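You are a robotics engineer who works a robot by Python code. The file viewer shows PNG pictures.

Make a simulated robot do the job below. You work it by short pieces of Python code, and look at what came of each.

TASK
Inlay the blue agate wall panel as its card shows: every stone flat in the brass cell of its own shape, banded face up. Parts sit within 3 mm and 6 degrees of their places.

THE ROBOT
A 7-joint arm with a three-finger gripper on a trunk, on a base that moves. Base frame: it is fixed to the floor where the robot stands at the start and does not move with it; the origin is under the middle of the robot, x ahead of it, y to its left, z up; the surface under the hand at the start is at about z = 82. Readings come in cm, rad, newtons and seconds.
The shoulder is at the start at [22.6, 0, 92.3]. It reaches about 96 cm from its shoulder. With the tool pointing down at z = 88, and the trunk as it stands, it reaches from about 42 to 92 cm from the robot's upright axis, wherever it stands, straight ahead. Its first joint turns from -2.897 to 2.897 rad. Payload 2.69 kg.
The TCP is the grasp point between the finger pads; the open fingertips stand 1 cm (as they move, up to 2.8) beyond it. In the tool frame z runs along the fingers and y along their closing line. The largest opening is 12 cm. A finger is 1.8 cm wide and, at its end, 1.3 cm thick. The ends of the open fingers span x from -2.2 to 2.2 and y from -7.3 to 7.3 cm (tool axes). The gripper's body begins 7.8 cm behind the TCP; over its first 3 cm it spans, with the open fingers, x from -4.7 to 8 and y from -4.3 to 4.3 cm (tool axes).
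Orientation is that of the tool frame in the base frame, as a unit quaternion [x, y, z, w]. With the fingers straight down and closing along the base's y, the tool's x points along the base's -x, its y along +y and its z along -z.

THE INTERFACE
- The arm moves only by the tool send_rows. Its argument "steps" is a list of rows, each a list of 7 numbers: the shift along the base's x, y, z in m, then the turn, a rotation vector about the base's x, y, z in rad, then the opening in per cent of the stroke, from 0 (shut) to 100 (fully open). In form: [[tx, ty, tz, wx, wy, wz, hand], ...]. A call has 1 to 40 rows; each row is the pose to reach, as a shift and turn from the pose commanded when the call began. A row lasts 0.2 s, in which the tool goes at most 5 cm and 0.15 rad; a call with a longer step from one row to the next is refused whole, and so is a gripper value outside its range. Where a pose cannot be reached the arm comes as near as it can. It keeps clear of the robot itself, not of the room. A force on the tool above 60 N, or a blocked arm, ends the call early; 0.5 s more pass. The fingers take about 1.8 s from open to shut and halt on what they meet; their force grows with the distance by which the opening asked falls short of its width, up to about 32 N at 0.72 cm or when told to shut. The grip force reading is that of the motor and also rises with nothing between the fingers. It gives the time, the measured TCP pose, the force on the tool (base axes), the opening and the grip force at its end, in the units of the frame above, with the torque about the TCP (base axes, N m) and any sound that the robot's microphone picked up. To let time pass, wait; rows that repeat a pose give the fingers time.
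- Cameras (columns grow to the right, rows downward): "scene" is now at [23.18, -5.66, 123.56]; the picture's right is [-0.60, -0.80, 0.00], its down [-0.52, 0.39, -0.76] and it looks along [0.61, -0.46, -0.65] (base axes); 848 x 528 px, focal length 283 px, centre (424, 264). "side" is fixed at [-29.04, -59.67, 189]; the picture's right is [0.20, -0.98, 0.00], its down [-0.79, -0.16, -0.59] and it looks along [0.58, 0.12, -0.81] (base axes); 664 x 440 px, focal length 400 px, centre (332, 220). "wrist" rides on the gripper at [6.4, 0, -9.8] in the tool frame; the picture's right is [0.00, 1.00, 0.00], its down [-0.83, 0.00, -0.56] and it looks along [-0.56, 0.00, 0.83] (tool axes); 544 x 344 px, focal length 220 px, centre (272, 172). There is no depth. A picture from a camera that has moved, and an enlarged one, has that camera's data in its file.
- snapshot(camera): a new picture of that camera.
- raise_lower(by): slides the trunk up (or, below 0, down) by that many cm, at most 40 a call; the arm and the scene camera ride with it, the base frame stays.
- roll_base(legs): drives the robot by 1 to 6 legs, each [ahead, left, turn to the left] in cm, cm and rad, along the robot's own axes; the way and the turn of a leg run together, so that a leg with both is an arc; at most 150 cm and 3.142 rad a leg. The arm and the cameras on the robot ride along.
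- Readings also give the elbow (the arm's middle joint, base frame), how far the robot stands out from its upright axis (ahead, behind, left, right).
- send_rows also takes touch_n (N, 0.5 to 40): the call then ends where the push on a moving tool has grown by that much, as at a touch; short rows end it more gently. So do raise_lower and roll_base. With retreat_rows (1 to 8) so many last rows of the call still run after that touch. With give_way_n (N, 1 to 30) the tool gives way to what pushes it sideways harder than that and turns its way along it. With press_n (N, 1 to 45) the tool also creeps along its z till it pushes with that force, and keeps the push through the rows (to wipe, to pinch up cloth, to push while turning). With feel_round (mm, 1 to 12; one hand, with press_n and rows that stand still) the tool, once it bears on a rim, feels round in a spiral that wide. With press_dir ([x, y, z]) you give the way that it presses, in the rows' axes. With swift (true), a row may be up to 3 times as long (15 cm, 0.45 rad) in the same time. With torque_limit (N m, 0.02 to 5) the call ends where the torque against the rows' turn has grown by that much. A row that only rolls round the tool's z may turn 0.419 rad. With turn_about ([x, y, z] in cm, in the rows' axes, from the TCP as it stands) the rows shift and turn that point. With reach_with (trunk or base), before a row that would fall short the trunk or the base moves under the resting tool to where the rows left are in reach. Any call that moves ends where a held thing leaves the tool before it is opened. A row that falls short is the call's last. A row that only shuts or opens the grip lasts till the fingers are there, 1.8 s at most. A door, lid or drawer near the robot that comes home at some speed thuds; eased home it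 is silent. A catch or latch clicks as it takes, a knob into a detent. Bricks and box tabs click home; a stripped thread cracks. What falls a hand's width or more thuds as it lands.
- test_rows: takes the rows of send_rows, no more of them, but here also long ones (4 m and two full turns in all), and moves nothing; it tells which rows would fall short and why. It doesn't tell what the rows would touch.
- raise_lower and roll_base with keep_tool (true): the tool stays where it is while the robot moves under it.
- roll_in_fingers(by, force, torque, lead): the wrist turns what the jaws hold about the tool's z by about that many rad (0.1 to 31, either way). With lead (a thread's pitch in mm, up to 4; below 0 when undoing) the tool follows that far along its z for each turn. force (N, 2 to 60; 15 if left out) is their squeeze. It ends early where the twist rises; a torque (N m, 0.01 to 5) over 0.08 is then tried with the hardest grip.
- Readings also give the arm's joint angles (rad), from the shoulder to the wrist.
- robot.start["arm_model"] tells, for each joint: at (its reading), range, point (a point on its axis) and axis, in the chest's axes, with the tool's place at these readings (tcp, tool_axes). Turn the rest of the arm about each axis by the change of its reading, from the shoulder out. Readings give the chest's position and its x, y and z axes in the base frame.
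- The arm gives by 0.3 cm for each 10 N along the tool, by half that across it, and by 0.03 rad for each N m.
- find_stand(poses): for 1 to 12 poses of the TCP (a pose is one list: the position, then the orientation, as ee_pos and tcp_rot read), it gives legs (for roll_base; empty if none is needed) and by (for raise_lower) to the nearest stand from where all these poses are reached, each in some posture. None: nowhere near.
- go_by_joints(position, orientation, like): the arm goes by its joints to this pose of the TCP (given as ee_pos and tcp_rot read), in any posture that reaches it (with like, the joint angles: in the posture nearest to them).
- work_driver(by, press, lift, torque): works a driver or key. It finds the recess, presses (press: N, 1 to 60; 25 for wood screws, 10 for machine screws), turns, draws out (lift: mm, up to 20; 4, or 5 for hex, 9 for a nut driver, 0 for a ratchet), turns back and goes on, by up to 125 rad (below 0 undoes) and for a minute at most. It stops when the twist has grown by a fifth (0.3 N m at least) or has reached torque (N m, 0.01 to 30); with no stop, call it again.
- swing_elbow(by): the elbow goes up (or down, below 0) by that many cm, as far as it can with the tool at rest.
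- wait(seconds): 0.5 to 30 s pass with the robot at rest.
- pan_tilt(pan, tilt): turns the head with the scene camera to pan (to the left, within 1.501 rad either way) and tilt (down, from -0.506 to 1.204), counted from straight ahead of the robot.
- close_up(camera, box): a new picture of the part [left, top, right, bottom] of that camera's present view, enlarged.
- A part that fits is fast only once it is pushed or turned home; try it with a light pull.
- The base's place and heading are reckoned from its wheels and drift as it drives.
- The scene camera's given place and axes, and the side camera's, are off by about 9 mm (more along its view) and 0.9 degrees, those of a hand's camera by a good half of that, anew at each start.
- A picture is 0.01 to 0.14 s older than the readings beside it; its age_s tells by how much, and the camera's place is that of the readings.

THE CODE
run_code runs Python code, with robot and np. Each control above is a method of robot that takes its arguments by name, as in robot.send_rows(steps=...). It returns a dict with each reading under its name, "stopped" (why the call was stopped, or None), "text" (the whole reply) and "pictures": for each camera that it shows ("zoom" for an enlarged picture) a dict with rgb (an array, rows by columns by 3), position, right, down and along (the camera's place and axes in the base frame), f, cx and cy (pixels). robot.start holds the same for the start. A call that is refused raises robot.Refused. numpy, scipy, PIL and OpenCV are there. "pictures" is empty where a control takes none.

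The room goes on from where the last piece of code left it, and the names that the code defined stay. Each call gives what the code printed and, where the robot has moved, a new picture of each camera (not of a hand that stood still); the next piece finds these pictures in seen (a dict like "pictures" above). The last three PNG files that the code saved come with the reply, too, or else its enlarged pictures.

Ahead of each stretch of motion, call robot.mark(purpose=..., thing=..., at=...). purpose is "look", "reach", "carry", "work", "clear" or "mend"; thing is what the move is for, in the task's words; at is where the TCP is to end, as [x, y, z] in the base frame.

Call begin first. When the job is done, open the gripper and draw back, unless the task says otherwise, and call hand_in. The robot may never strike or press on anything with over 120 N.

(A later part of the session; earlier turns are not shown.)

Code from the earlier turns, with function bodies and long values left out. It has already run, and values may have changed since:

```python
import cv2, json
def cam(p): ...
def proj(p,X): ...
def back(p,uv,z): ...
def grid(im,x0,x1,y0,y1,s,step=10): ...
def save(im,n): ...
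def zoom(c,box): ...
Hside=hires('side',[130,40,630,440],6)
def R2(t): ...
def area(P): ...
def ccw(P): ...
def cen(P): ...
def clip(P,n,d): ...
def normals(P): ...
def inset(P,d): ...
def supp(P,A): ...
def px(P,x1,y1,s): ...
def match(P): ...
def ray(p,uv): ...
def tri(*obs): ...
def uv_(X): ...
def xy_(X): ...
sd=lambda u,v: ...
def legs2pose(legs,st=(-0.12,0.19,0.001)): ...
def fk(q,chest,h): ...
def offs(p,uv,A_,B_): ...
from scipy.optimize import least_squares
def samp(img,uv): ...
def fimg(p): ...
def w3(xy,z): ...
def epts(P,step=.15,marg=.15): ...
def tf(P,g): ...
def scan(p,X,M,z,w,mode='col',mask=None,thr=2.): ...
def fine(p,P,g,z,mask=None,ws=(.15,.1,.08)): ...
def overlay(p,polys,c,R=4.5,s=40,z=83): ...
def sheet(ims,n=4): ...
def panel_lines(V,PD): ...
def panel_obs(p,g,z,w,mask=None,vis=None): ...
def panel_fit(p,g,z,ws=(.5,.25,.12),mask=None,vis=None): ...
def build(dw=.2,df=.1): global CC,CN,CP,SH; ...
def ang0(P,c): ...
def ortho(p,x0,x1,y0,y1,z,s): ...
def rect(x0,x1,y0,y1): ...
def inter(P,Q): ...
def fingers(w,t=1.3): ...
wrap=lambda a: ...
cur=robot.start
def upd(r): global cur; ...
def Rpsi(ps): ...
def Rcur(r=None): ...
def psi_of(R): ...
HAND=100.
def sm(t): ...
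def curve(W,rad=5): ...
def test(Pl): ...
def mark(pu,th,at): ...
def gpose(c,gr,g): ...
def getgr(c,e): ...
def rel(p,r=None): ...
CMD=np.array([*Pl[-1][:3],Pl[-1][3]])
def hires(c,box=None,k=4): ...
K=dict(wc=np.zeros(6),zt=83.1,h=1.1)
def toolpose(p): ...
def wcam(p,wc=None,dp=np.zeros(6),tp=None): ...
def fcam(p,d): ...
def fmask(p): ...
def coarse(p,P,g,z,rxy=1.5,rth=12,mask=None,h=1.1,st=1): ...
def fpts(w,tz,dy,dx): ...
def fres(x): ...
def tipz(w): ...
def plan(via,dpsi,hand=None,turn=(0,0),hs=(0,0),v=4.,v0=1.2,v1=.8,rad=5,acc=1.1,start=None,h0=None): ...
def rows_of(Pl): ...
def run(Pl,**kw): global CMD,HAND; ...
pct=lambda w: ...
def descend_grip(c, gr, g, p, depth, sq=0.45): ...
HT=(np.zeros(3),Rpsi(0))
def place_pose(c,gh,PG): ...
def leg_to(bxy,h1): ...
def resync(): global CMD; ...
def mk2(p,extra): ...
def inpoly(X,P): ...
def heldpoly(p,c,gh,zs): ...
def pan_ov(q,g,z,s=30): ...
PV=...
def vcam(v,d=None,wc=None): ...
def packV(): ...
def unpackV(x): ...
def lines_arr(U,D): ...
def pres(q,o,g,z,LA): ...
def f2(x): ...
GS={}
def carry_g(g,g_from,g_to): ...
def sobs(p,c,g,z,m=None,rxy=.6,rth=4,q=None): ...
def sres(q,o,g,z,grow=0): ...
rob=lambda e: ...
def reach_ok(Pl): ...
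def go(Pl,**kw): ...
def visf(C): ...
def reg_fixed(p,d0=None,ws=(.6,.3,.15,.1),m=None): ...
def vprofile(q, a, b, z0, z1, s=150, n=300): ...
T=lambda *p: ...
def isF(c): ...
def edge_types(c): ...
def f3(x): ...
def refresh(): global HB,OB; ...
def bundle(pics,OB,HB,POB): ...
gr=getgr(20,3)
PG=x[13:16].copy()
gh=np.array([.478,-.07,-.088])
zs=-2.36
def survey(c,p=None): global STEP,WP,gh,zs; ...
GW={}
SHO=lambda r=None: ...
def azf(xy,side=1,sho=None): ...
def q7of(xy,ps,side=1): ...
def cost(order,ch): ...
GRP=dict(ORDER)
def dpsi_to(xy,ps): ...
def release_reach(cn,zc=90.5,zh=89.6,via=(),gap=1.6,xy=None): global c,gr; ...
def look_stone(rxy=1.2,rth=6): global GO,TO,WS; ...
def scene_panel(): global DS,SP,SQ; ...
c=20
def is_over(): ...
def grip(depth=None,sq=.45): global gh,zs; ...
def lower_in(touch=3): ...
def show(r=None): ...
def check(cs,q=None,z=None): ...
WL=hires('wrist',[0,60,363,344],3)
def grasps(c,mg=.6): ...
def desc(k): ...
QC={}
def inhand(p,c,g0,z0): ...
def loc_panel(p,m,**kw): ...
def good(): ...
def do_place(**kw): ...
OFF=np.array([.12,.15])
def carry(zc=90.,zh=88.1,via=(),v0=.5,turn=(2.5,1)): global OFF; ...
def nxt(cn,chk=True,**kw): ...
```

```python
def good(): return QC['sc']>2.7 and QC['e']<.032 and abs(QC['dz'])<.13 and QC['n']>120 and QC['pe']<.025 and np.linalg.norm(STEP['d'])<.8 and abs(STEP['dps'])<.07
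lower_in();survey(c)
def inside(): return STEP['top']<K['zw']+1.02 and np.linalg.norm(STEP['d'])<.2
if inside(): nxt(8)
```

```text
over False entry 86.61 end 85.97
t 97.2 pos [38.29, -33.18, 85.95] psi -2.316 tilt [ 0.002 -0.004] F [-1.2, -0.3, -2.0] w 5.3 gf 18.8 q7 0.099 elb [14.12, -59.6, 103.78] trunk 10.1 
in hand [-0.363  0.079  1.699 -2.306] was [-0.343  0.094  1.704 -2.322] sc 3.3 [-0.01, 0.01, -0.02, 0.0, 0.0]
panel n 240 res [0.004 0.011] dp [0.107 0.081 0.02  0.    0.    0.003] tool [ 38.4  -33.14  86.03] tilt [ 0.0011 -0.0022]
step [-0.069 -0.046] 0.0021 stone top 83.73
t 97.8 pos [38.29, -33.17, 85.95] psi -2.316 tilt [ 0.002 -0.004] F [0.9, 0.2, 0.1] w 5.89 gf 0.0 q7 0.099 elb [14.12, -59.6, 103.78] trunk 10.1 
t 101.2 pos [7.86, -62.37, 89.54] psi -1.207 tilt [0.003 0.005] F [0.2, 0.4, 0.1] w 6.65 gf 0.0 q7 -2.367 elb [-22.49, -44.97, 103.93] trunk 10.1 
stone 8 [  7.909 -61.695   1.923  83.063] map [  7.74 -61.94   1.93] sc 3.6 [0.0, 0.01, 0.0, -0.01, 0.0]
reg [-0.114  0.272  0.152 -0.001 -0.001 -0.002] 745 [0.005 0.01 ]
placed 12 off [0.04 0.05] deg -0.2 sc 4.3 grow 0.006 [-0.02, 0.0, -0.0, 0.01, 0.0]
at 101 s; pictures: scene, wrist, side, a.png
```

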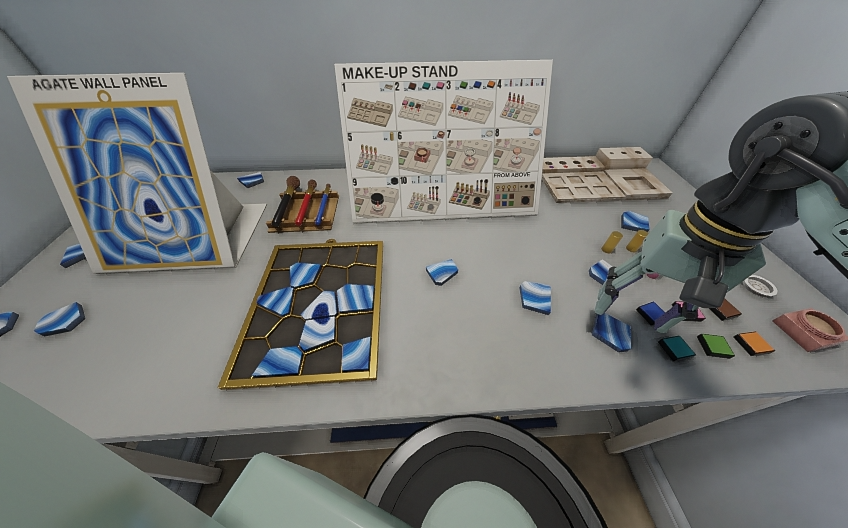

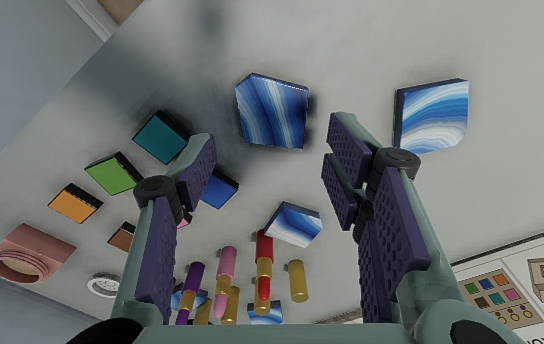

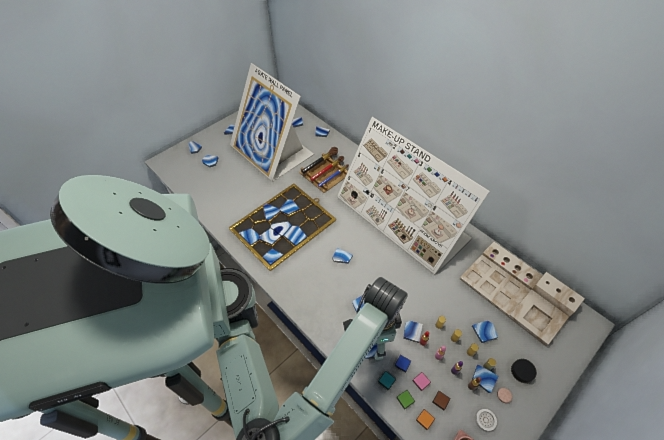

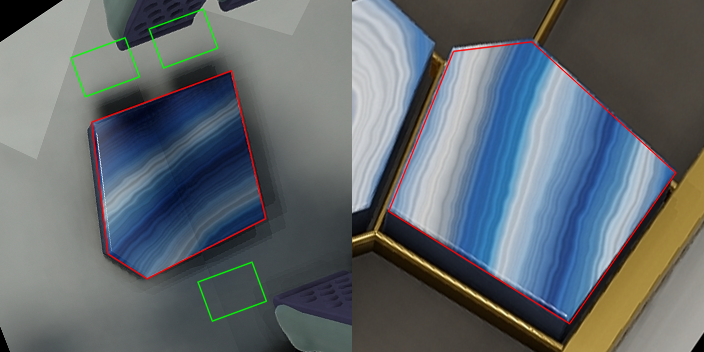

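```python
WL2=hires('wrist',[150,190,332,330],6)
grip();do_place()
qs=fcam(Hside,PV[4]['d'])
save(np.hstack([WL2['rgb'][:800,:900],Hside['rgb'][1620:2420,1560:2360] if False else cv2.resize(Hside['rgb'][1600:2200,1600:2260],(880,800))]),'b.png')
```

```text
t 103.7 pos [7.97, -61.92, 85.31] psi -1.215 tilt [0.001 0.002] F [-0.4, 0.2, -0.1] w 5.02 gf 19.0 q7 -2.335 elb [-23.26, -44.85, 101.93] trunk 10.1 
t 108.6 pos [42.02, -36.32, 88.22] psi 2.537 tilt [0.006 0.   ] F [0.8, 0.3, -0.6] w 5.02 gf 18.3 q7 1.344 elb [13.7, -58.3, 107.89] trunk 10.1 
in hand [-2.930e-01 -2.000e-03  3.143e+00 -2.356e+00] was [-0.4    0.023  3.142 -2.321] sc 2.4 [0.0, -0.01, 0.0, -0.01, -0.0]
panel n 392 res [0.006 0.018] dp [ 0.253  0.021 -0.026 -0.002  0.002  0.004] tool [ 42.34 -36.36  88.18] tilt [ 0.0021 -0.0026]
step [0.175 0.053] -0.0101 stone top 85.83
CHECK {'sc': np.float64(2.432977542051113), 'e': np.float64(0.013640629249972273), 'dz': np.float64(-0.03532665564321125), 'n': 392, 'pe': np.float64(0.00973040250725339)}
at 109 s; pictures: scene, wrist, side, a.png, b.png
```

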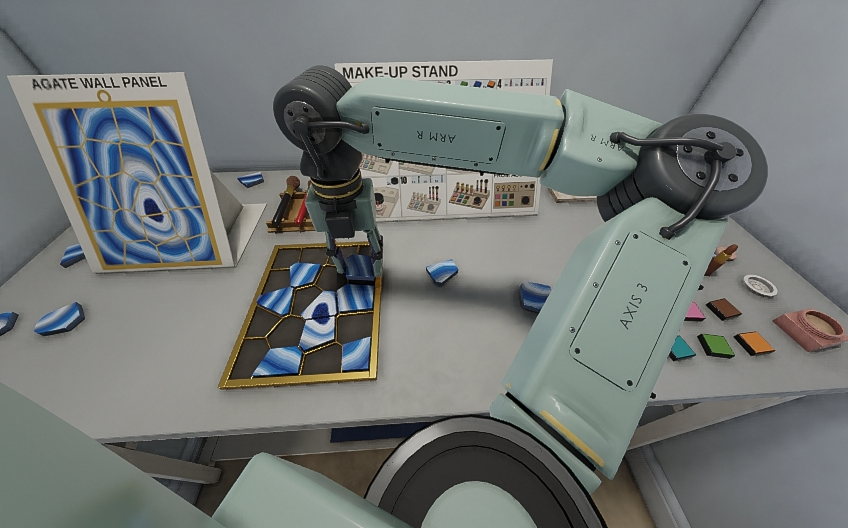

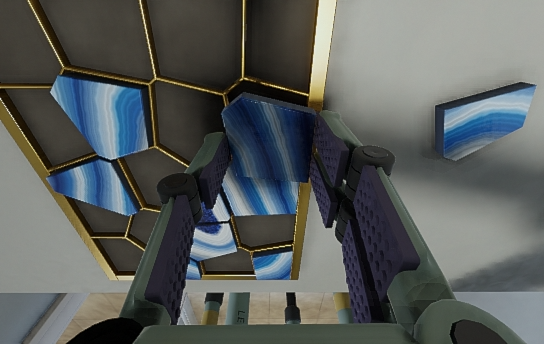

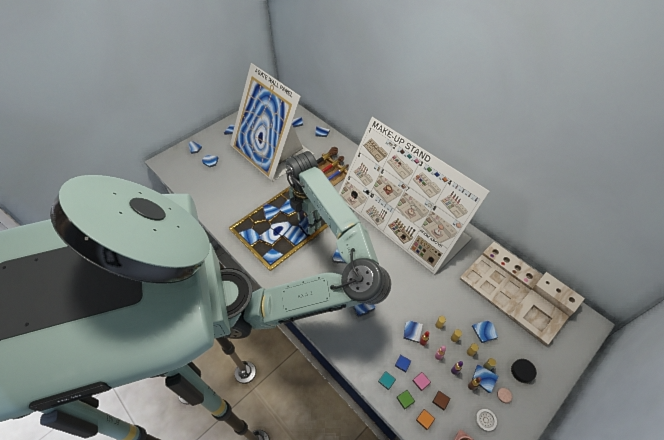

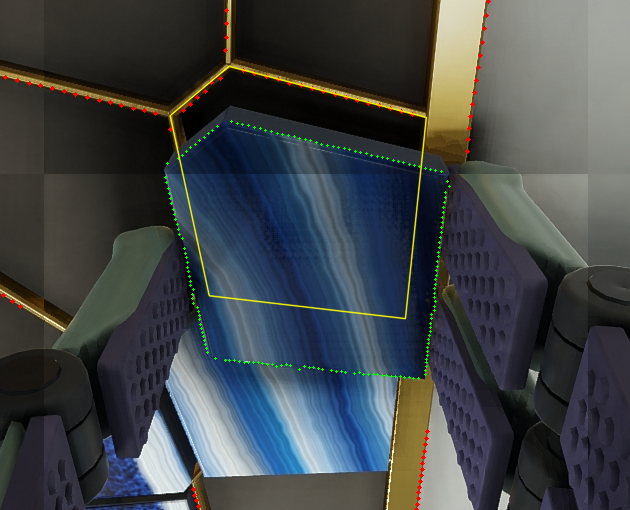

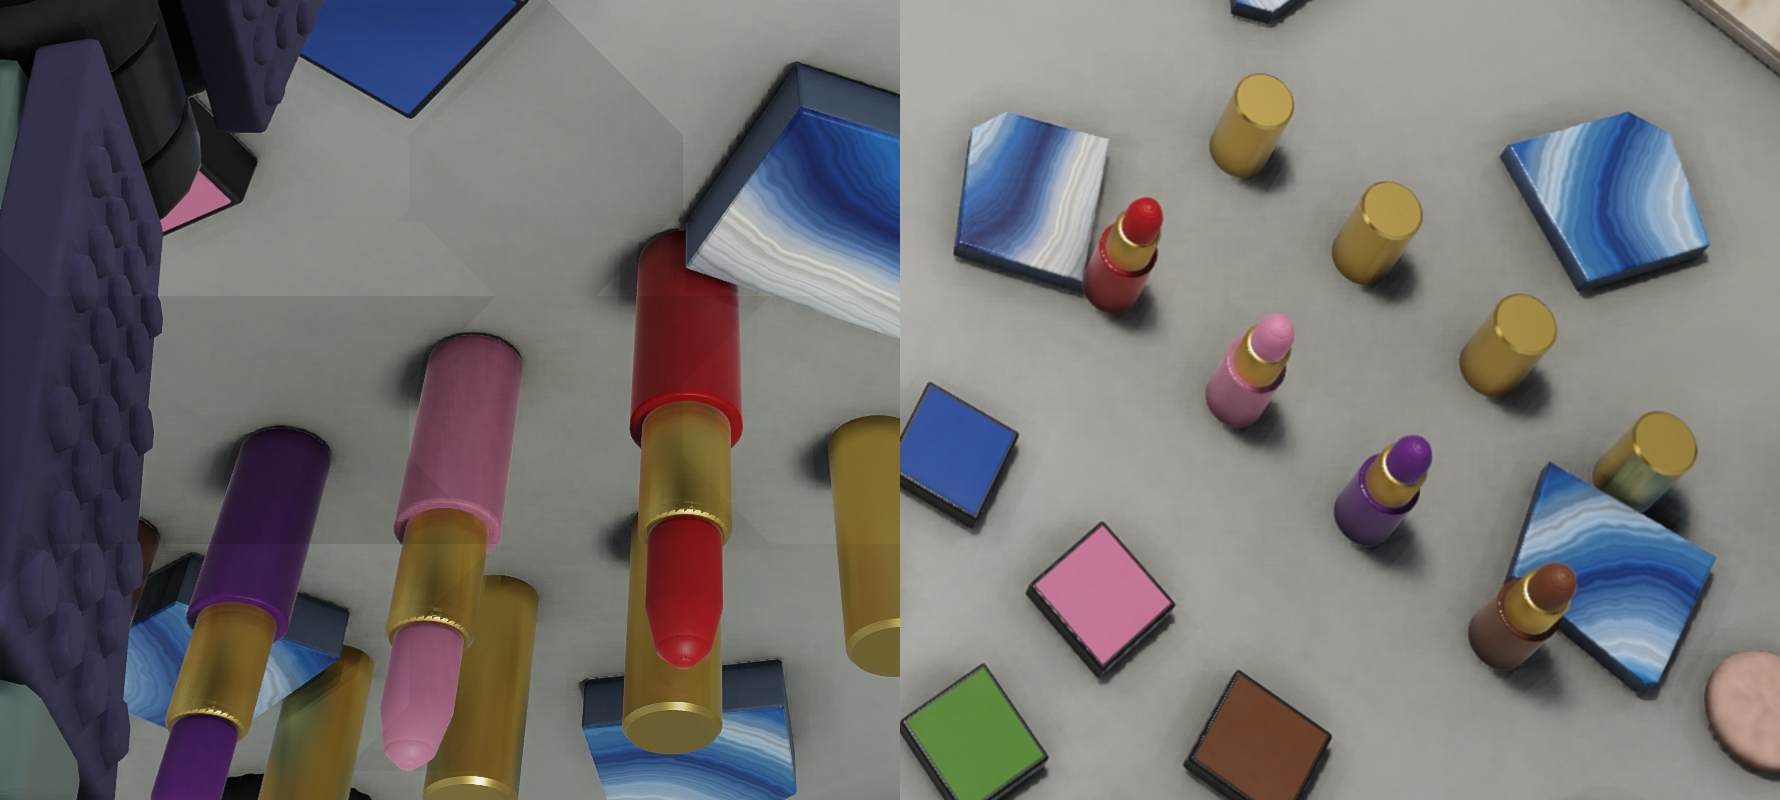

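```python
def good(): return QC['sc']>1.9 and QC['e']<.032 and abs(QC['dz'])<.13 and QC['n']>120 and QC['pe']<.025 and np.linalg.norm(STEP['d'])<.8 and abs(STEP['dps'])<.07
lower_in();survey(c)
# side camera, tied to the hand camera's frame by the stones that both saw
qs0=fcam(Hside,PV[4]['d']);A_=[];B_=[]
qL=wcam(WL2);qL1=wcam(WL)
for k,q,p in((1,qL,WL2),(1,qL1,WL),(3,qL1,WL)):
    o=sobs(p,k,GW[k],K['zt'],fmask(p),1.,4,q=q);print(k,o['g'].round(2),GW[k].round(2),GS[k].round(2),round(o['sc'],1))
sp=lambda u,v:(1600+(u-900)*.75,1600+v*.75)
for n,a,b in(('red',(686,657),(1147,205)),('pink',(410,757),(1278,322)),('cap2',(673,728),(1394,208))):
    X,e=tri((qL,a),(qs0,sp(*b)));print(n,X.round(2),np.round(e,2))
```

```text
over False entry 86.45 end 85.81
t 110.7 pos [42.51, -36.37, 86.47] psi 2.518 tilt [ 0.006 -0.002] F [0.1, -0.6, -0.3] w 5.02 gf 19.1 q7 1.368 elb [13.6, -58.45, 107.67] trunk 10.1 stopped in row 8: the force on the tool changed by as much as was aske
in hand [-0.294  0.015  3.143 -2.335] was [-2.930e-01 -2.000e-03  3.143e+00 -2.356e+00] sc 3.6 [-0.0, 0.0, 0.0, -0.0, 0.0]
panel n 333 res [0.006 0.016] dp [ 0.14   0.065 -0.071 -0.002  0.     0.002] tool [ 42.67 -36.29  86.34] tilt [ 0.0028 -0.0032]
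step [-0.151 -0.006] 0.0068 stone top 84.00
1 [ 14.47 -72.22   3.04] [ 14.34 -72.54   3.04] [ 14.4  -72.45   3.04] 4.1
1 [ 14.64 -72.29   3.03] [ 14.34 -72.54   3.04] [ 14.4  -72.45   3.04] 3.7
3 [ 18.4  -91.63   2.1 ] [ 18.15 -91.95   2.11] [ 18.2  -91.86   2.11] 4.0
red [ 12.23 -75.39  89.05] [0.05 0.05]
pink [  9.18 -79.65  89.07] [0.04 0.04]
cap2 [ 14.99 -83.88  85.97] [0.04 0.04]
at 111 s; pictures: scene, wrist, side, a.png
```

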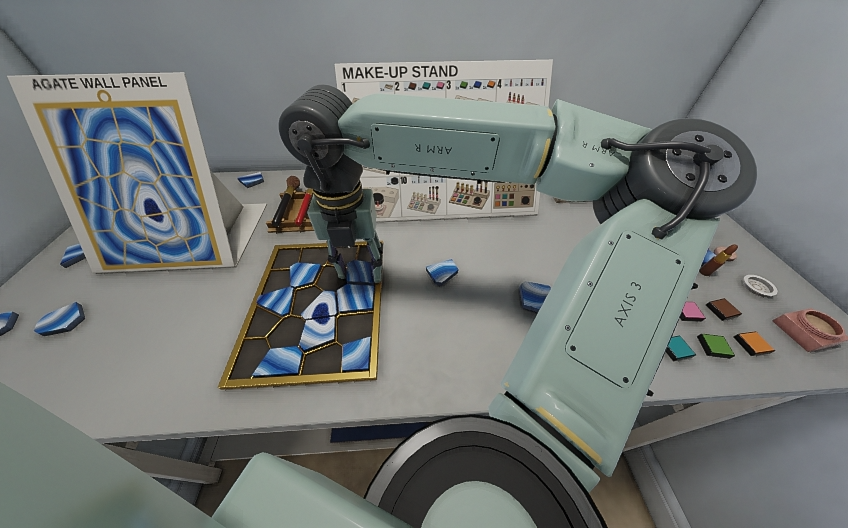

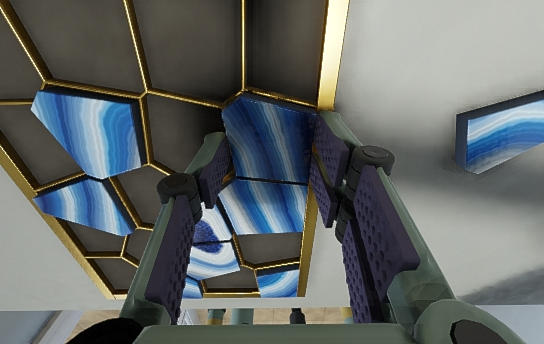

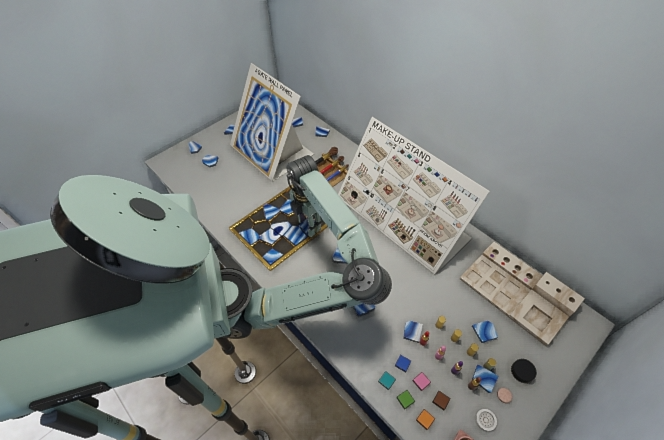

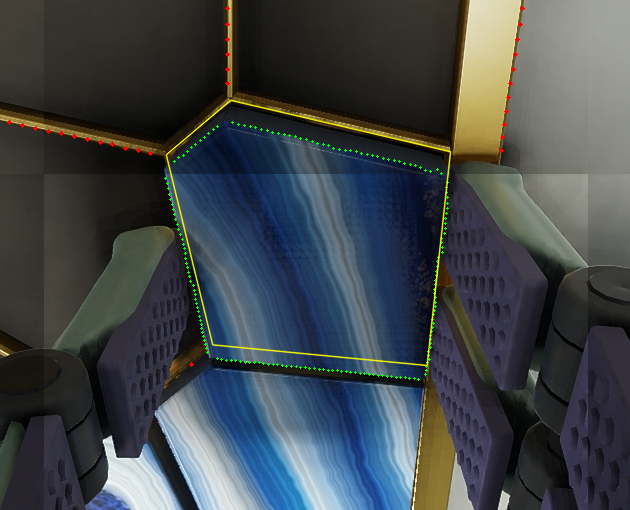

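```python
DEV=[]
def settle(gain=.85):
    S=STEP;dz=min(S['top']-(K['zw']+.58),S['tip']-(K['zw']+(.66 if is_over() else .02)));dz=max(dz,0)
    T=np.array([*(CMD[:2]+gain*S['d']),CMD[2]-dz]);mark('mend',f'stone for cell {c}',T);ps=CMD[3]+gain*S['dps']
    Pl=np.array([[*T[:2],z,ps,HAND] for z in np.r_[CMD[2]+.03,np.linspace(CMD[2],T[2],int(np.ceil(dz/.13))+1)]])
    r=run(Pl,touch_n=3)
    if r['stopped']: CMD[:2]=T[:2];CMD[3]=wrap(ps)
    survey(c);print('dev',(STEP['t'][:2]-CMD[:2]).round(2))
print('dev',(STEP['t'][:2]-CMD[:2]).round(2),OFF)
settle()
LIP={'red':[12.23,-75.39],'pink':[9.18,-79.65]}
for n,b,z in(('purple',(1415,445),89.05),('brown',(1558,573),89.05),('cap1',(1265,100),85.97),('cap2',(1394,208),85.97),('cap3',(1525,323),85.97),('cap4',(1664,443),85.97),('red_s',(1147,205),89.05)): LIP[n]=back(qs0,sp(*b),z)[:2].round(2)
print(LIP)
print(tf(SH[1],[14.5,-72.25,3.04]).round(2),tf(SH[2],GS[2]).round(2))
```

```text
dev [0.23 0.02] [0.11584623 0.04795252]
t 112.7 pos [42.55, -36.37, 85.99] psi 2.528 tilt [ 0.001 -0.003] F [-0.5, -0.6, -0.4] w 5.02 gf 18.9 q7 1.386 elb [14.63, -59.16, 105.78] trunk 10.1 stopped in row 6: the force on the tool changed by as much as was aske
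in hand [-0.299  0.025  3.143 -2.328] was [-0.294  0.015  3.143 -2.335] sc 3.5 [-0.0, 0.0, -0.0, 0.01, 0.0]
panel n 329 res [0.006 0.017] dp [ 0.146  0.124 -0.054 -0.002  0.     0.003] tool [ 42.61 -36.26  85.99] tilt [ 0.0013 -0.0045]
step [-0.081 -0.026] -0.0025 stone top 83.66
dev [0.29 0.06]
{'red': [12.23, -75.39], 'pink': [9.18, -79.65], 'purple': array([  6.1, -83.9]), 'brown': array([  3.08, -88.14]), 'cap1': array([ 17.93, -79.56]), 'cap2': array([ 14.94, -83.88]), 'cap3': array([ 11.86, -88.09]), 'cap4': array([  8.79, -92.35]), 'red_s': array([ 12.18, -75.39])}
[[ 16.86 -74.66]
 [ 17.19 -71.16]
 [ 16.31 -70.06]
 [ 12.18 -69.93]
 [ 11.75 -74.14]] [[  4.71 -88.43]
 [  2.23 -92.41]
 [  2.34 -92.82]
 [  6.53 -94.77]
 [  8.55 -89.63]]
at 113 s; pictures: scene, wrist, side, a.png
```

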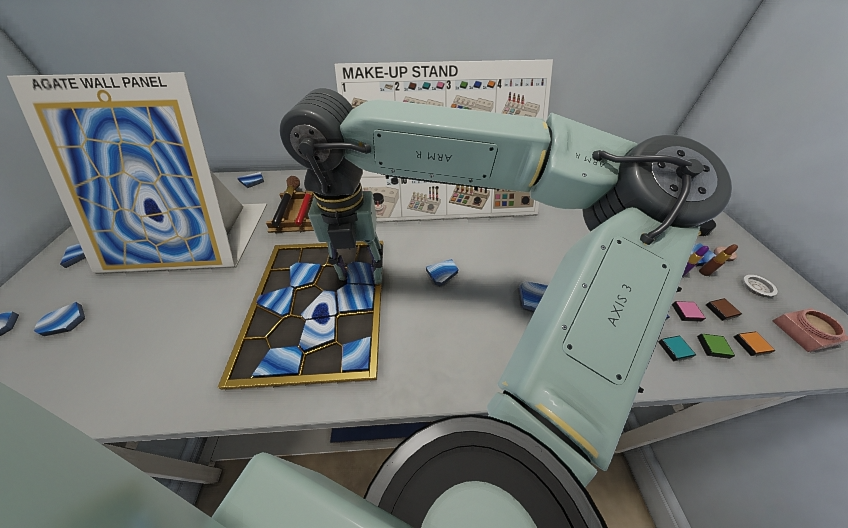

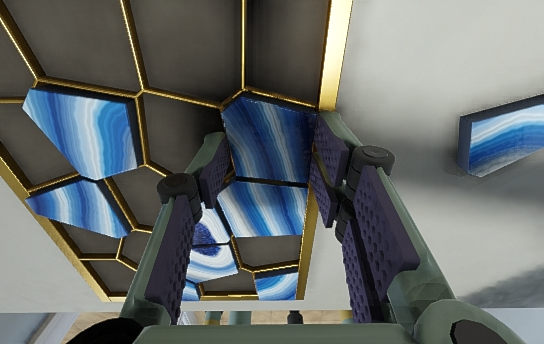

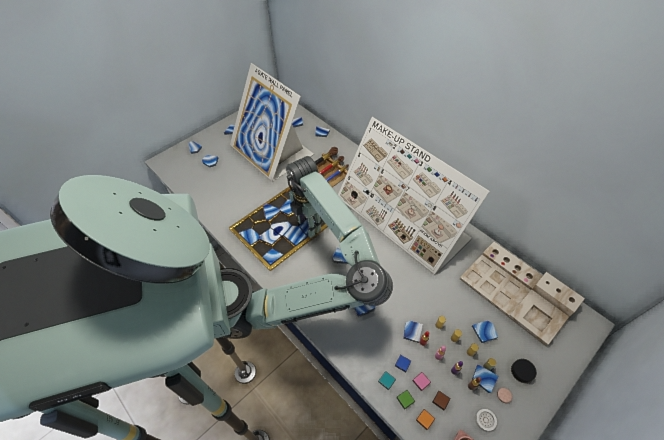

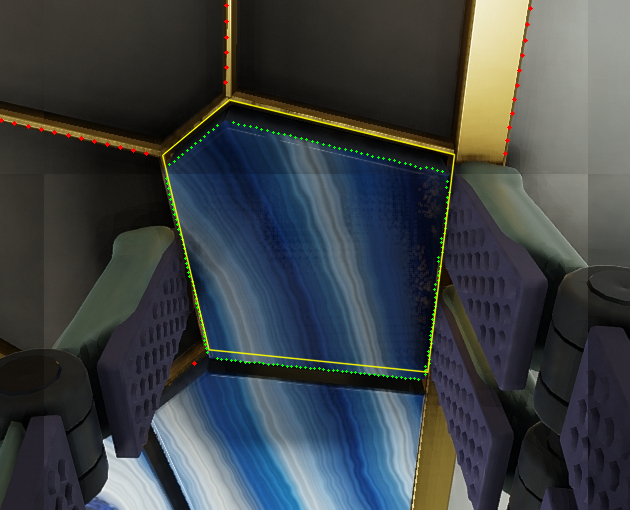

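```python
def regrasp(c,e,x0):
    P=SH[c];N,L=normals(P);ph=np.arctan2(N[e,1],N[e,0])-np.pi/2;Q=P@R2(ph)
    K_=clip(clip(Q,np.array([1.,0]),x0+.9),np.array([-1.,0]),-(x0-.9));k=K_[K_[:,1].argmin()];a,b=sorted([Q[e,0],Q[(e+1)%len(P),0]])
    g=dict(e=e,ph=ph,o=R2(ph)@np.array([x0,(Q[e,1]+k[1])/2]),w=Q[e,1]-k[1],x0=x0,kx=k[0],ov=min(b-x0,x0-a)-.4,sup=min(b-k[0],k[0]-a))
    F=[tf(f,[*(g['o']+CC[c]),ph]) for f in fingers(g['w'],1.6)];g['cov']=[d for d in SH if d!=c and any(inter(f,SH[d]+CC[d])>0 for f in F)];return g
def pdist(P,x):
    x=np.array(x);d=[np.linalg.norm(x-(a+(b-a)*np.clip((x-a)@(b-a)/((b-a)@(b-a)),0,1))) for a,b in zip(P,np.roll(P,-1,0))];return min(d)*(-1 if inpoly(x[None],P)[0] else 1)
def clear_of(xy,ps,w,items):
    F=[tf(f,[*xy,ps]) for f in fingers(w)];Kn=[tf(f,[*xy,ps]) for f in(rect(-2.5,2.5,w/2-.2,w/2+2.1),rect(-1.2,1.2,-w/2-2.1,-w/2+.2))]
    return {n:(round(min(pdist(f,p) for f in F)-.97,2),round(min(pdist(f,p) for f in Kn)-.75,2) if not n.startswith('cap') else None) for n,p in items.items() if np.linalg.norm(np.array(p)-xy)<8}
GW[1]=np.array([14.5,-72.25,3.04])
for x0 in(0,.2,.35,.5):
    g=regrasp(1,2,x0);xy,ps=gpose(1,g,GW[1]);print(x0,{k:np.round(v,2) for k,v in g.items()},clear_of(xy,ps,g['w']+1.3,LIP))
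GRP[1]=regrasp(1,2,.3)
if inside(): nxt(1,zc=93.5,zh=92.4,gap=1.3)
```

```text
0 {'e': np.int64(2), 'ph': np.float64(-3.07), 'o': array([ 0.  , -0.01]), 'w': np.float64(4.47), 'x0': np.int64(0), 'kx': np.float64(0.9), 'ov': np.float64(1.34), 'sup': np.float64(0.84), 'cov': array([2, 6])} {'red': (np.float64(0.3), np.float64(0.22)), 'red_s': (np.float64(0.35), np.float64(0.27))}
0.2 {'e': np.int64(2), 'ph': np.float64(-3.07), 'o': array([-0.2 , -0.02]), 'w': np.float64(4.49), 'x0': np.float64(0.2), 'kx': np.float64(1.1), 'ov': np.float64(1.14), 'sup': np.float64(0.64), 'cov': array([2, 6])} {'red': (np.float64(0.5), np.float64(0.42)), 'cap1': (np.float64(2.98), None), 'red_s': (np.float64(0.55), np.float64(0.47))}
0.35 {'e': np.int64(2), 'ph': np.float64(-3.07), 'o': array([-0.35, -0.02]), 'w': np.float64(4.5), 'x0': np.float64(0.35), 'kx': np.float64(1.25), 'ov': np.float64(0.99), 'sup': np.float64(0.49), 'cov': array([2, 6])} {'red': (np.float64(0.65), np.float64(0.57)), 'cap1': (np.float64(2.87), None), 'red_s': (np.float64(0.7), np.float64(0.62))}
0.5 {'e': np.int64(2), 'ph': np.float64(-3.07), 'o': array([-0.5 , -0.03]), 'w': np.float64(4.51), 'x0': np.float64(0.5), 'kx': np.float64(1.4), 'ov': np.float64(0.84), 'sup': np.float64(0.34), 'cov': array([2, 6])} {'red': (np.float64(0.8), np.float64(0.72)), 'cap1': (np.float64(2.77), None), 'red_s': (np.float64(0.85), np.float64(0.77))}
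t 113.2 pos [42.42, -36.27, 85.99] psi 2.528 tilt [ 0.001 -0.003] F [-0.6, -0.3, -0.2] w 5.55 gf 0.1 q7 1.388 elb [14.41, -58.99, 105.66] trunk 10.1 
t 118.0 pos [14.65, -72.22, 92.32] psi -0.024 tilt [-0.004  0.006] F [-0.3, -0.3, 0.1] w 5.69 gf 0.1 q7 2.62 elb [-13.85, -51.43, 109.26] trunk 10.1 
stone 1 [ 14.454 -72.231   3.038  83.132] map [ 14.5  -72.25   3.04] sc 3.4 [-0.0, 0.02, -0.01, 0.0, 0.0]
reg [-0.109  0.273  0.143 -0.001 -0.001 -0.002] 721 [0.005 0.011]
placed 8 off [-0.01  0.08] deg 0.3 sc 3.4 grow 0.010 [-0.03, 0.01, -0.01, -0.0, 0.01]
at 118 s; pictures: scene, wrist, side, a.png
```

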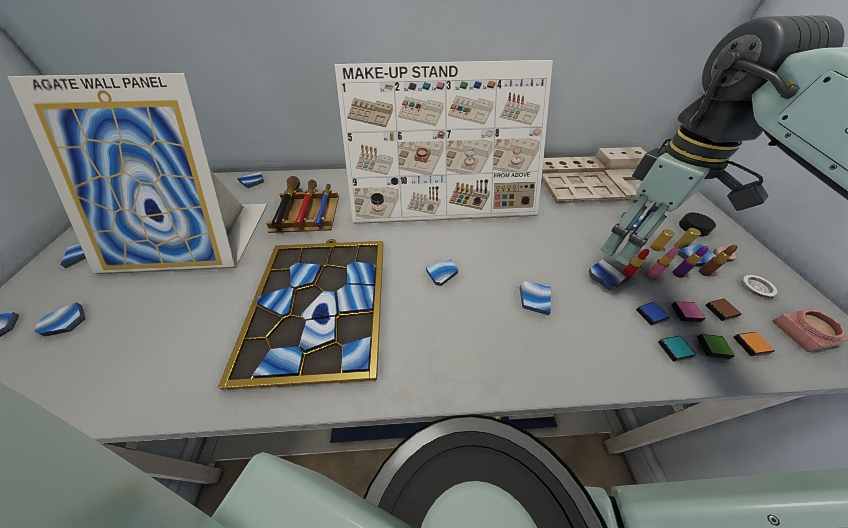

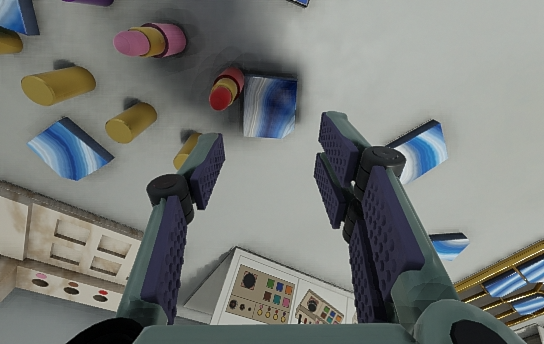

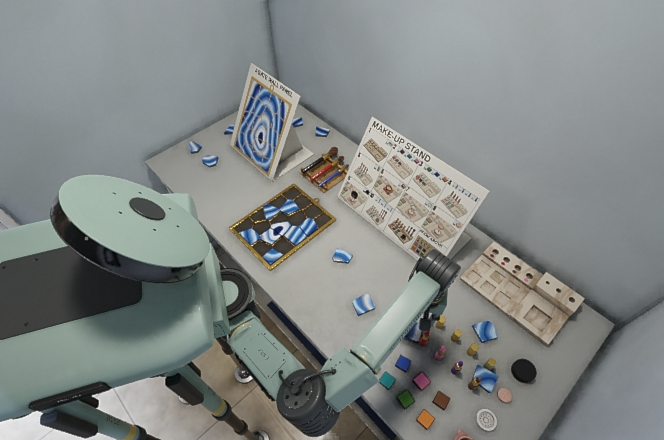

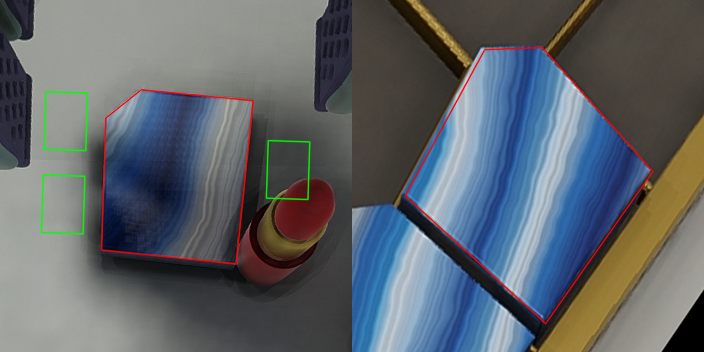

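```python
def grip(depth=None,sq=.45,bias=(0,0),early=False):
    global gh,zs
    depth=depth or(.3 if is_over() else .43)
    t,R=toolpose(WS);xy,ps=gpose(c,gr,GO[:3]);d=xy+R2(ps)@np.array(bias)-t[:2];dps=wrap(ps-psi_of(R))
    z=CMD[2]+(GO[3]-depth+tipz(gr['w'])-t[2]);T=np.array([*(CMD[:2]+d),z]);mark('reach',f'stone for cell {c}',T)
    hv=(CMD[2]-z)*.8 if early else 1.8
    Pl=plan([T+[0,0,hv],T],dps,turn=(0,hv*.9),v=1.6,v0=.8,v1=.3,rad=1.,acc=.5)
    Pl=np.vstack([Pl,np.r_[Pl[-1,:4],pct(gr['w']-sq)]]);go(Pl)
    gh=np.r_[-R2(-gr['ph'])@gr['o'],-gr['ph']];zs=-(tipz(gr['w'])-depth)
    if abs(cur['grip_width']-gr['w'])>.25 or cur['grasp_force']<8: raise RuntimeError('grip %.2f vs %.2f'%(cur['grip_width'],gr['w']))
def carry(zc=90.,zh=88.1,via=(),v0=.5,turn=(2.5,1),up=(0,0),rad=4):
    global OFF
    xy,ps=place_pose(c,gh,PG);xy=xy-OFF;mark('carry',f'stone for cell {c}',[*xy,zh])
    go(plan([[*(CMD[:2]+up),zc],*via,[*xy,max(zh+1.6,min(zc,91))],[*xy,zh]],dpsi_to(xy,ps),turn=turn,v0=v0,v1=.5,rad=rad))
    if cur['grasp_force']<8: raise RuntimeError('lost')
    survey(c);dv=STEP['t'][:2]-CMD[:2];print('dev',dv.round(2),'OFF',OFF.round(2));STEP['d']=STEP['d']+.3*np.clip(dv-OFF,-.2,.2);OFF=.6*OFF+.4*dv
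def do_place(**kw):
    carry(**kw)
    if not good(): print('CHECK',QC);return
    lower_in();survey(c);print('dev',(STEP['t'][:2]-CMD[:2]).round(2))
OFF=np.array([.2,.05])
grip(bias=(0,.2),early=True)
p=hires('wrist',[181,60,363,200],3);save(p['rgb'],'b.png')
do_place(up=(.6,1.5),turn=(10,1))
```

```text
t 120.5 pos [14.99, -72.13, 85.75] psi -0.034 tilt [-0.006  0.006] F [-0.5, -1.4, 0.8] w 4.57 gf 18.8 q7 2.672 elb [-14.94, -52.15, 106.38] trunk 10.1 
t 126.0 pos [55.16, -27.2, 88.15] psi 2.601 tilt [-0.001 -0.002] F [-0.5, 1.1, -0.3] w 4.57 gf 18.9 q7 1.379 elb [28.75, -51.16, 105.86] trunk 10.1 
in hand [-0.548 -0.032  3.085 -2.533] was [-0.3   -0.     3.07  -2.479] sc 3.0 [0.0, 0.01, -0.01, 0.0, -0.0]
panel n 363 res [0.007 0.02 ] dp [ 0.12   0.13  -0.031 -0.003  0.001  0.   ] tool [ 55.31 -27.03  88.12] tilt [-0.0019 -0.0039]
step [-0.151  0.072] -0.0158 stone top 85.59
dev [0.13 0.1 ] OFF [0.2  0.05]
over True entry 86.69 end 86.37
t 127.5 pos [55.09, -27.07, 86.78] psi 2.589 tilt [-0.001 -0.002] F [-0.6, -0.4, -0.8] w 4.57 gf 18.2 q7 1.398 elb [28.81, -51.5, 105.08] trunk 10.1 stopped in row 5: the force on the tool changed by as much as was aske
in hand [-0.541 -0.033  3.085 -2.539] was [-0.548 -0.032  3.085 -2.533] sc 3.5 [0.0, 0.0, -0.01, 0.0, -0.0]
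panel n 334 res [0.006 0.023] dp [ 0.148  0.19  -0.143 -0.003  0.     0.003] tool [ 55.25 -26.94  86.68] tilt [-0.001 -0.004]
step [-0.087 -0.027] -0.0058 stone top 84.15
dev [0.24 0.1 ]
at 128 s; pictures: scene, wrist, side, b.png, a.png
```

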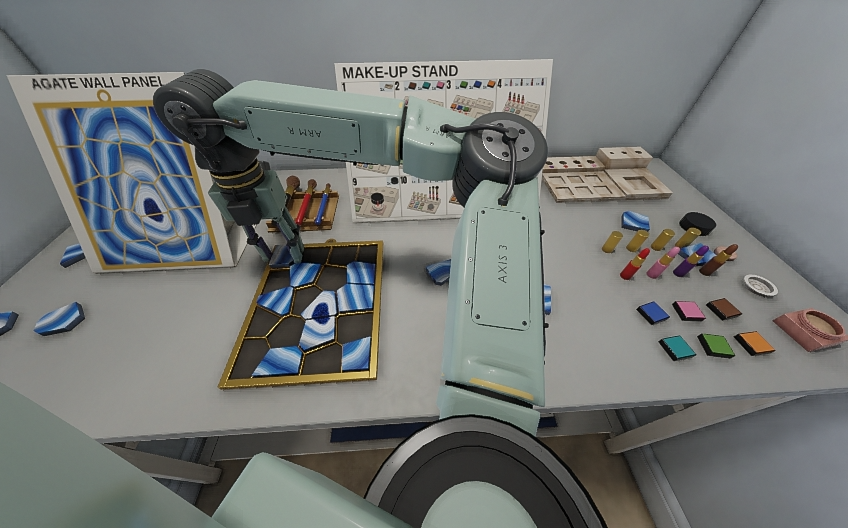

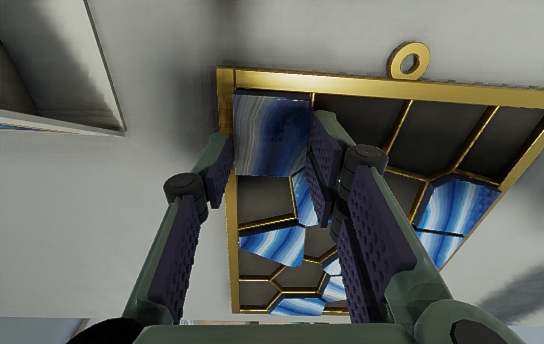

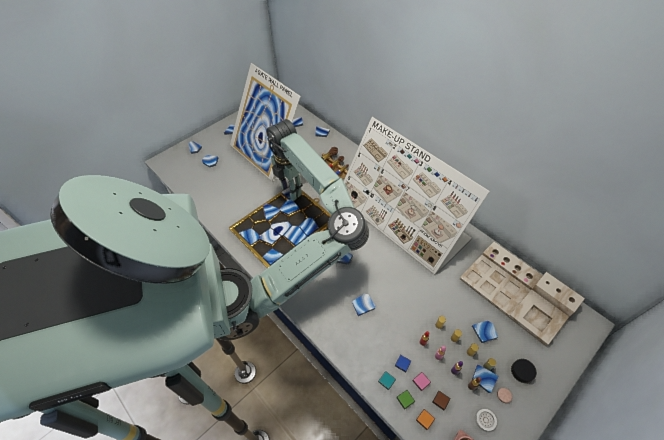

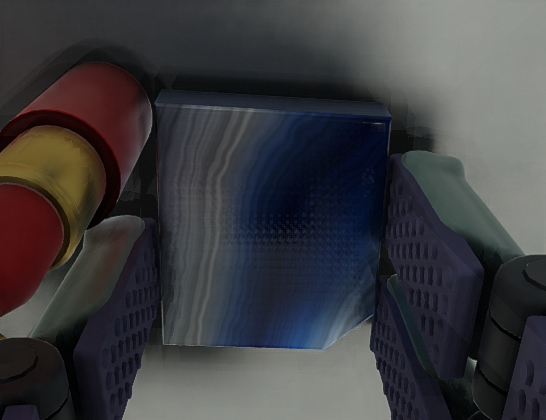

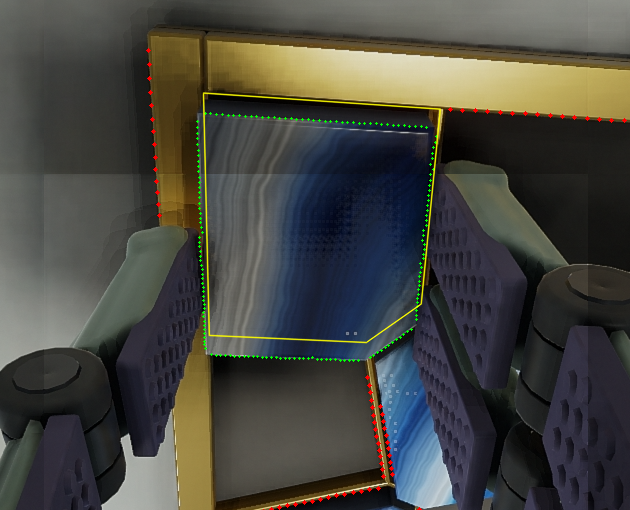

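```python
z=hires('wrist',[222,82,313,196],6);q=wcam(z,tp=HT)
o=sobs(z,c,gh,-2.47,q=q,rxy=.3,rth=2)
r=least_squares(lambda a:np.r_[.35*rob(sres(q,o,a[:3],a[3])/.015),(a[3]+2.48)/.05],np.r_[o['g'],-2.47]);print(r.x,o['per'])
im=z['rgb'].copy();cv2.polylines(im,[np.round(proj(q,w3(tf(SH[c],r.x[:3]),r.x[3]))*16-8).astype(np.int32)],True,(0,255,0),1,cv2.LINE_AA,4)
zq=dict(STEP['q'],f=z['f'],cx=z['cx'],cy=z['cy'])
cv2.polylines(im,[np.round(proj(q,w3(tf(SH[c],r.x[:3]),r.x[3]-1.13))*16-8).astype(np.int32)],True,(255,0,0),1,cv2.LINE_AA,4)
cv2.polylines(im,[np.round(proj(zq,w3(tf(inset(SH[c],-.12)+CC[c],PG),K['zw']))*16-8).astype(np.int32)],True,(255,255,0),1,cv2.LINE_AA,4)
save(np.hstack([np.clip(z['rgb']*1.5,0,255).astype(np.uint8),im]),'a.png')
```

```text
[-0.5440172  -0.03147384  3.08544046 -2.53760644] [0.0, 0.0, -0.02, 0.0, -0.01]
at 128 s; pictures: a.png
```

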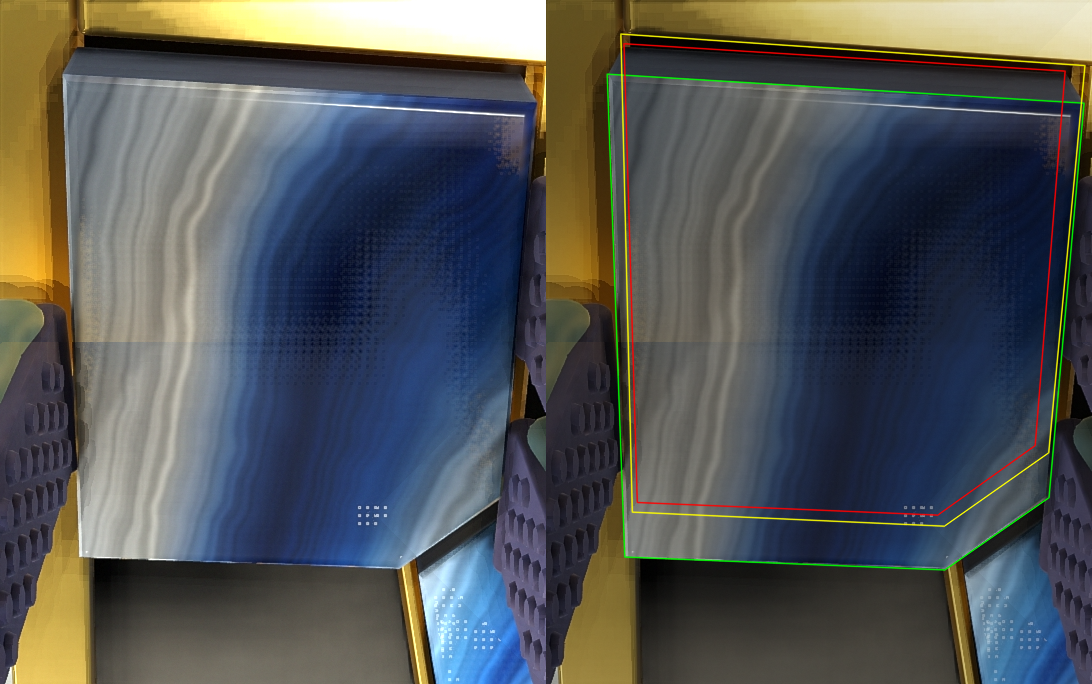

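```python
settle(1.1)
```

```text
t 129.3 pos [54.91, -27.1, 86.63] psi 2.580 tilt [-0.003 -0.003] F [-0.1, 0.2, -0.2] w 4.57 gf 18.0 q7 1.407 elb [29.09, -51.33, 105.16] trunk 10.1 stopped in row 5: the force on the tool changed by as much as was aske
in hand [-0.54  -0.034  3.086 -2.542] was [-0.541 -0.033  3.085 -2.539] sc 3.4 [0.0, 0.0, -0.01, 0.0, -0.0]
panel n 332 res [0.006 0.023] dp [ 0.237  0.141 -0.068 -0.002  0.001  0.002] tool [ 55.13 -26.97  86.54] tilt [-0.0019 -0.0043]
step [0.031 0.007] 0.002 stone top 84.00
dev [0.22 0.1 ]
at 129 s; pictures: scene, wrist, side, a.png
```

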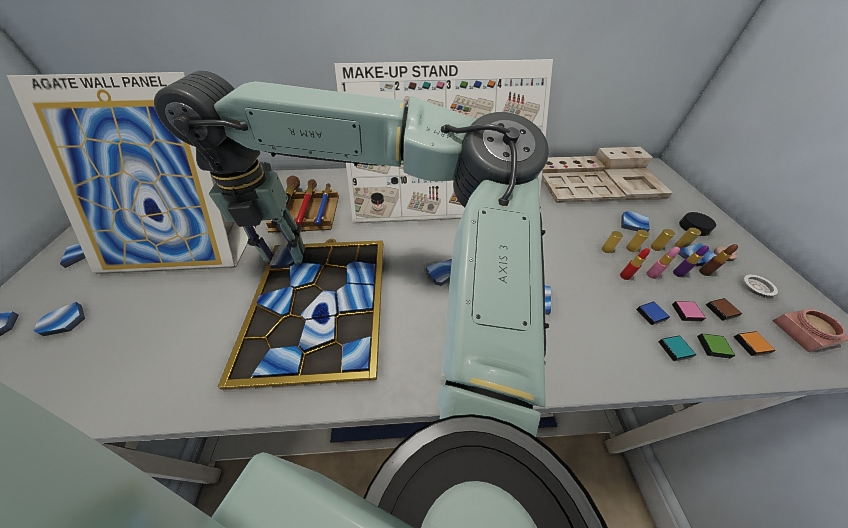

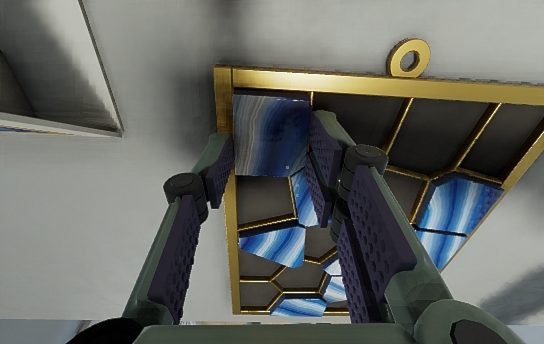

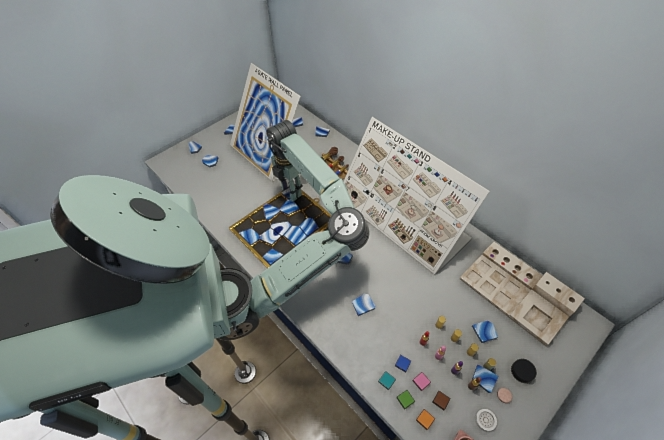

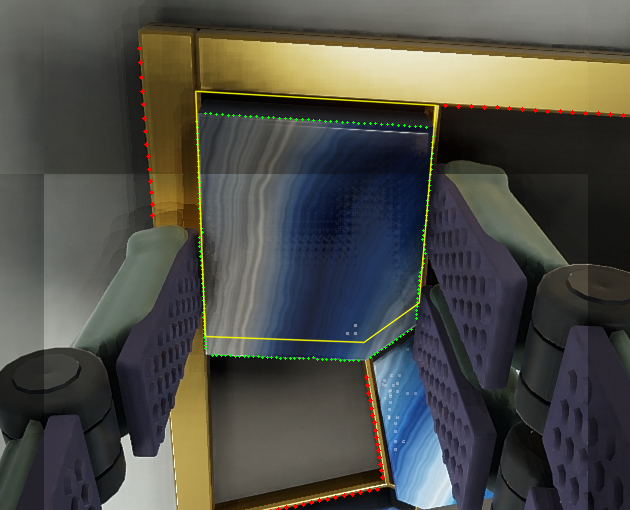

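```python
nxt(16);check([6])
```

```text
t 130.0 pos [54.88, -27.08, 86.62] psi 2.580 tilt [-0.003 -0.003] F [0.0, -0.4, -0.3] w 5.14 gf 0.0 q7 1.408 elb [29.12, -51.69, 105.2] trunk 10.1 
t 133.7 pos [19.68, -57.76, 89.66] psi -2.465 tilt [0.007 0.005] F [0.7, 0.3, -0.4] w 7.09 gf 0.0 q7 -0.745 elb [-15.41, -52.35, 105.4] trunk 10.1 
stone 16 [ 19.63  -57.891   3.691  83.068] map [ 19.51 -58.08   3.7 ] sc 3.7 [-0.0, 0.0, 0.01, -0.0, 0.0, 0.01]
reg [-0.122  0.297  0.16  -0.001 -0.001 -0.002] 713 [0.005 0.011]
placed 1 off [-0.08 -0.05] deg 0.2 sc 3.7 grow 0.030 [0.0, 0.01, -0.01, 0.0, -0.0]
reg [-0.122  0.298  0.16  -0.001 -0.001 -0.002] 713 [0.005 0.011]
placed 6 off [-0.08  0.02] deg 0.9 sc 4.1 grow 0.009 [0.02, -0.0, 0.0, 0.0, 0.0, -0.0]
at 134 s; pictures: scene, wrist, side, a.png
```

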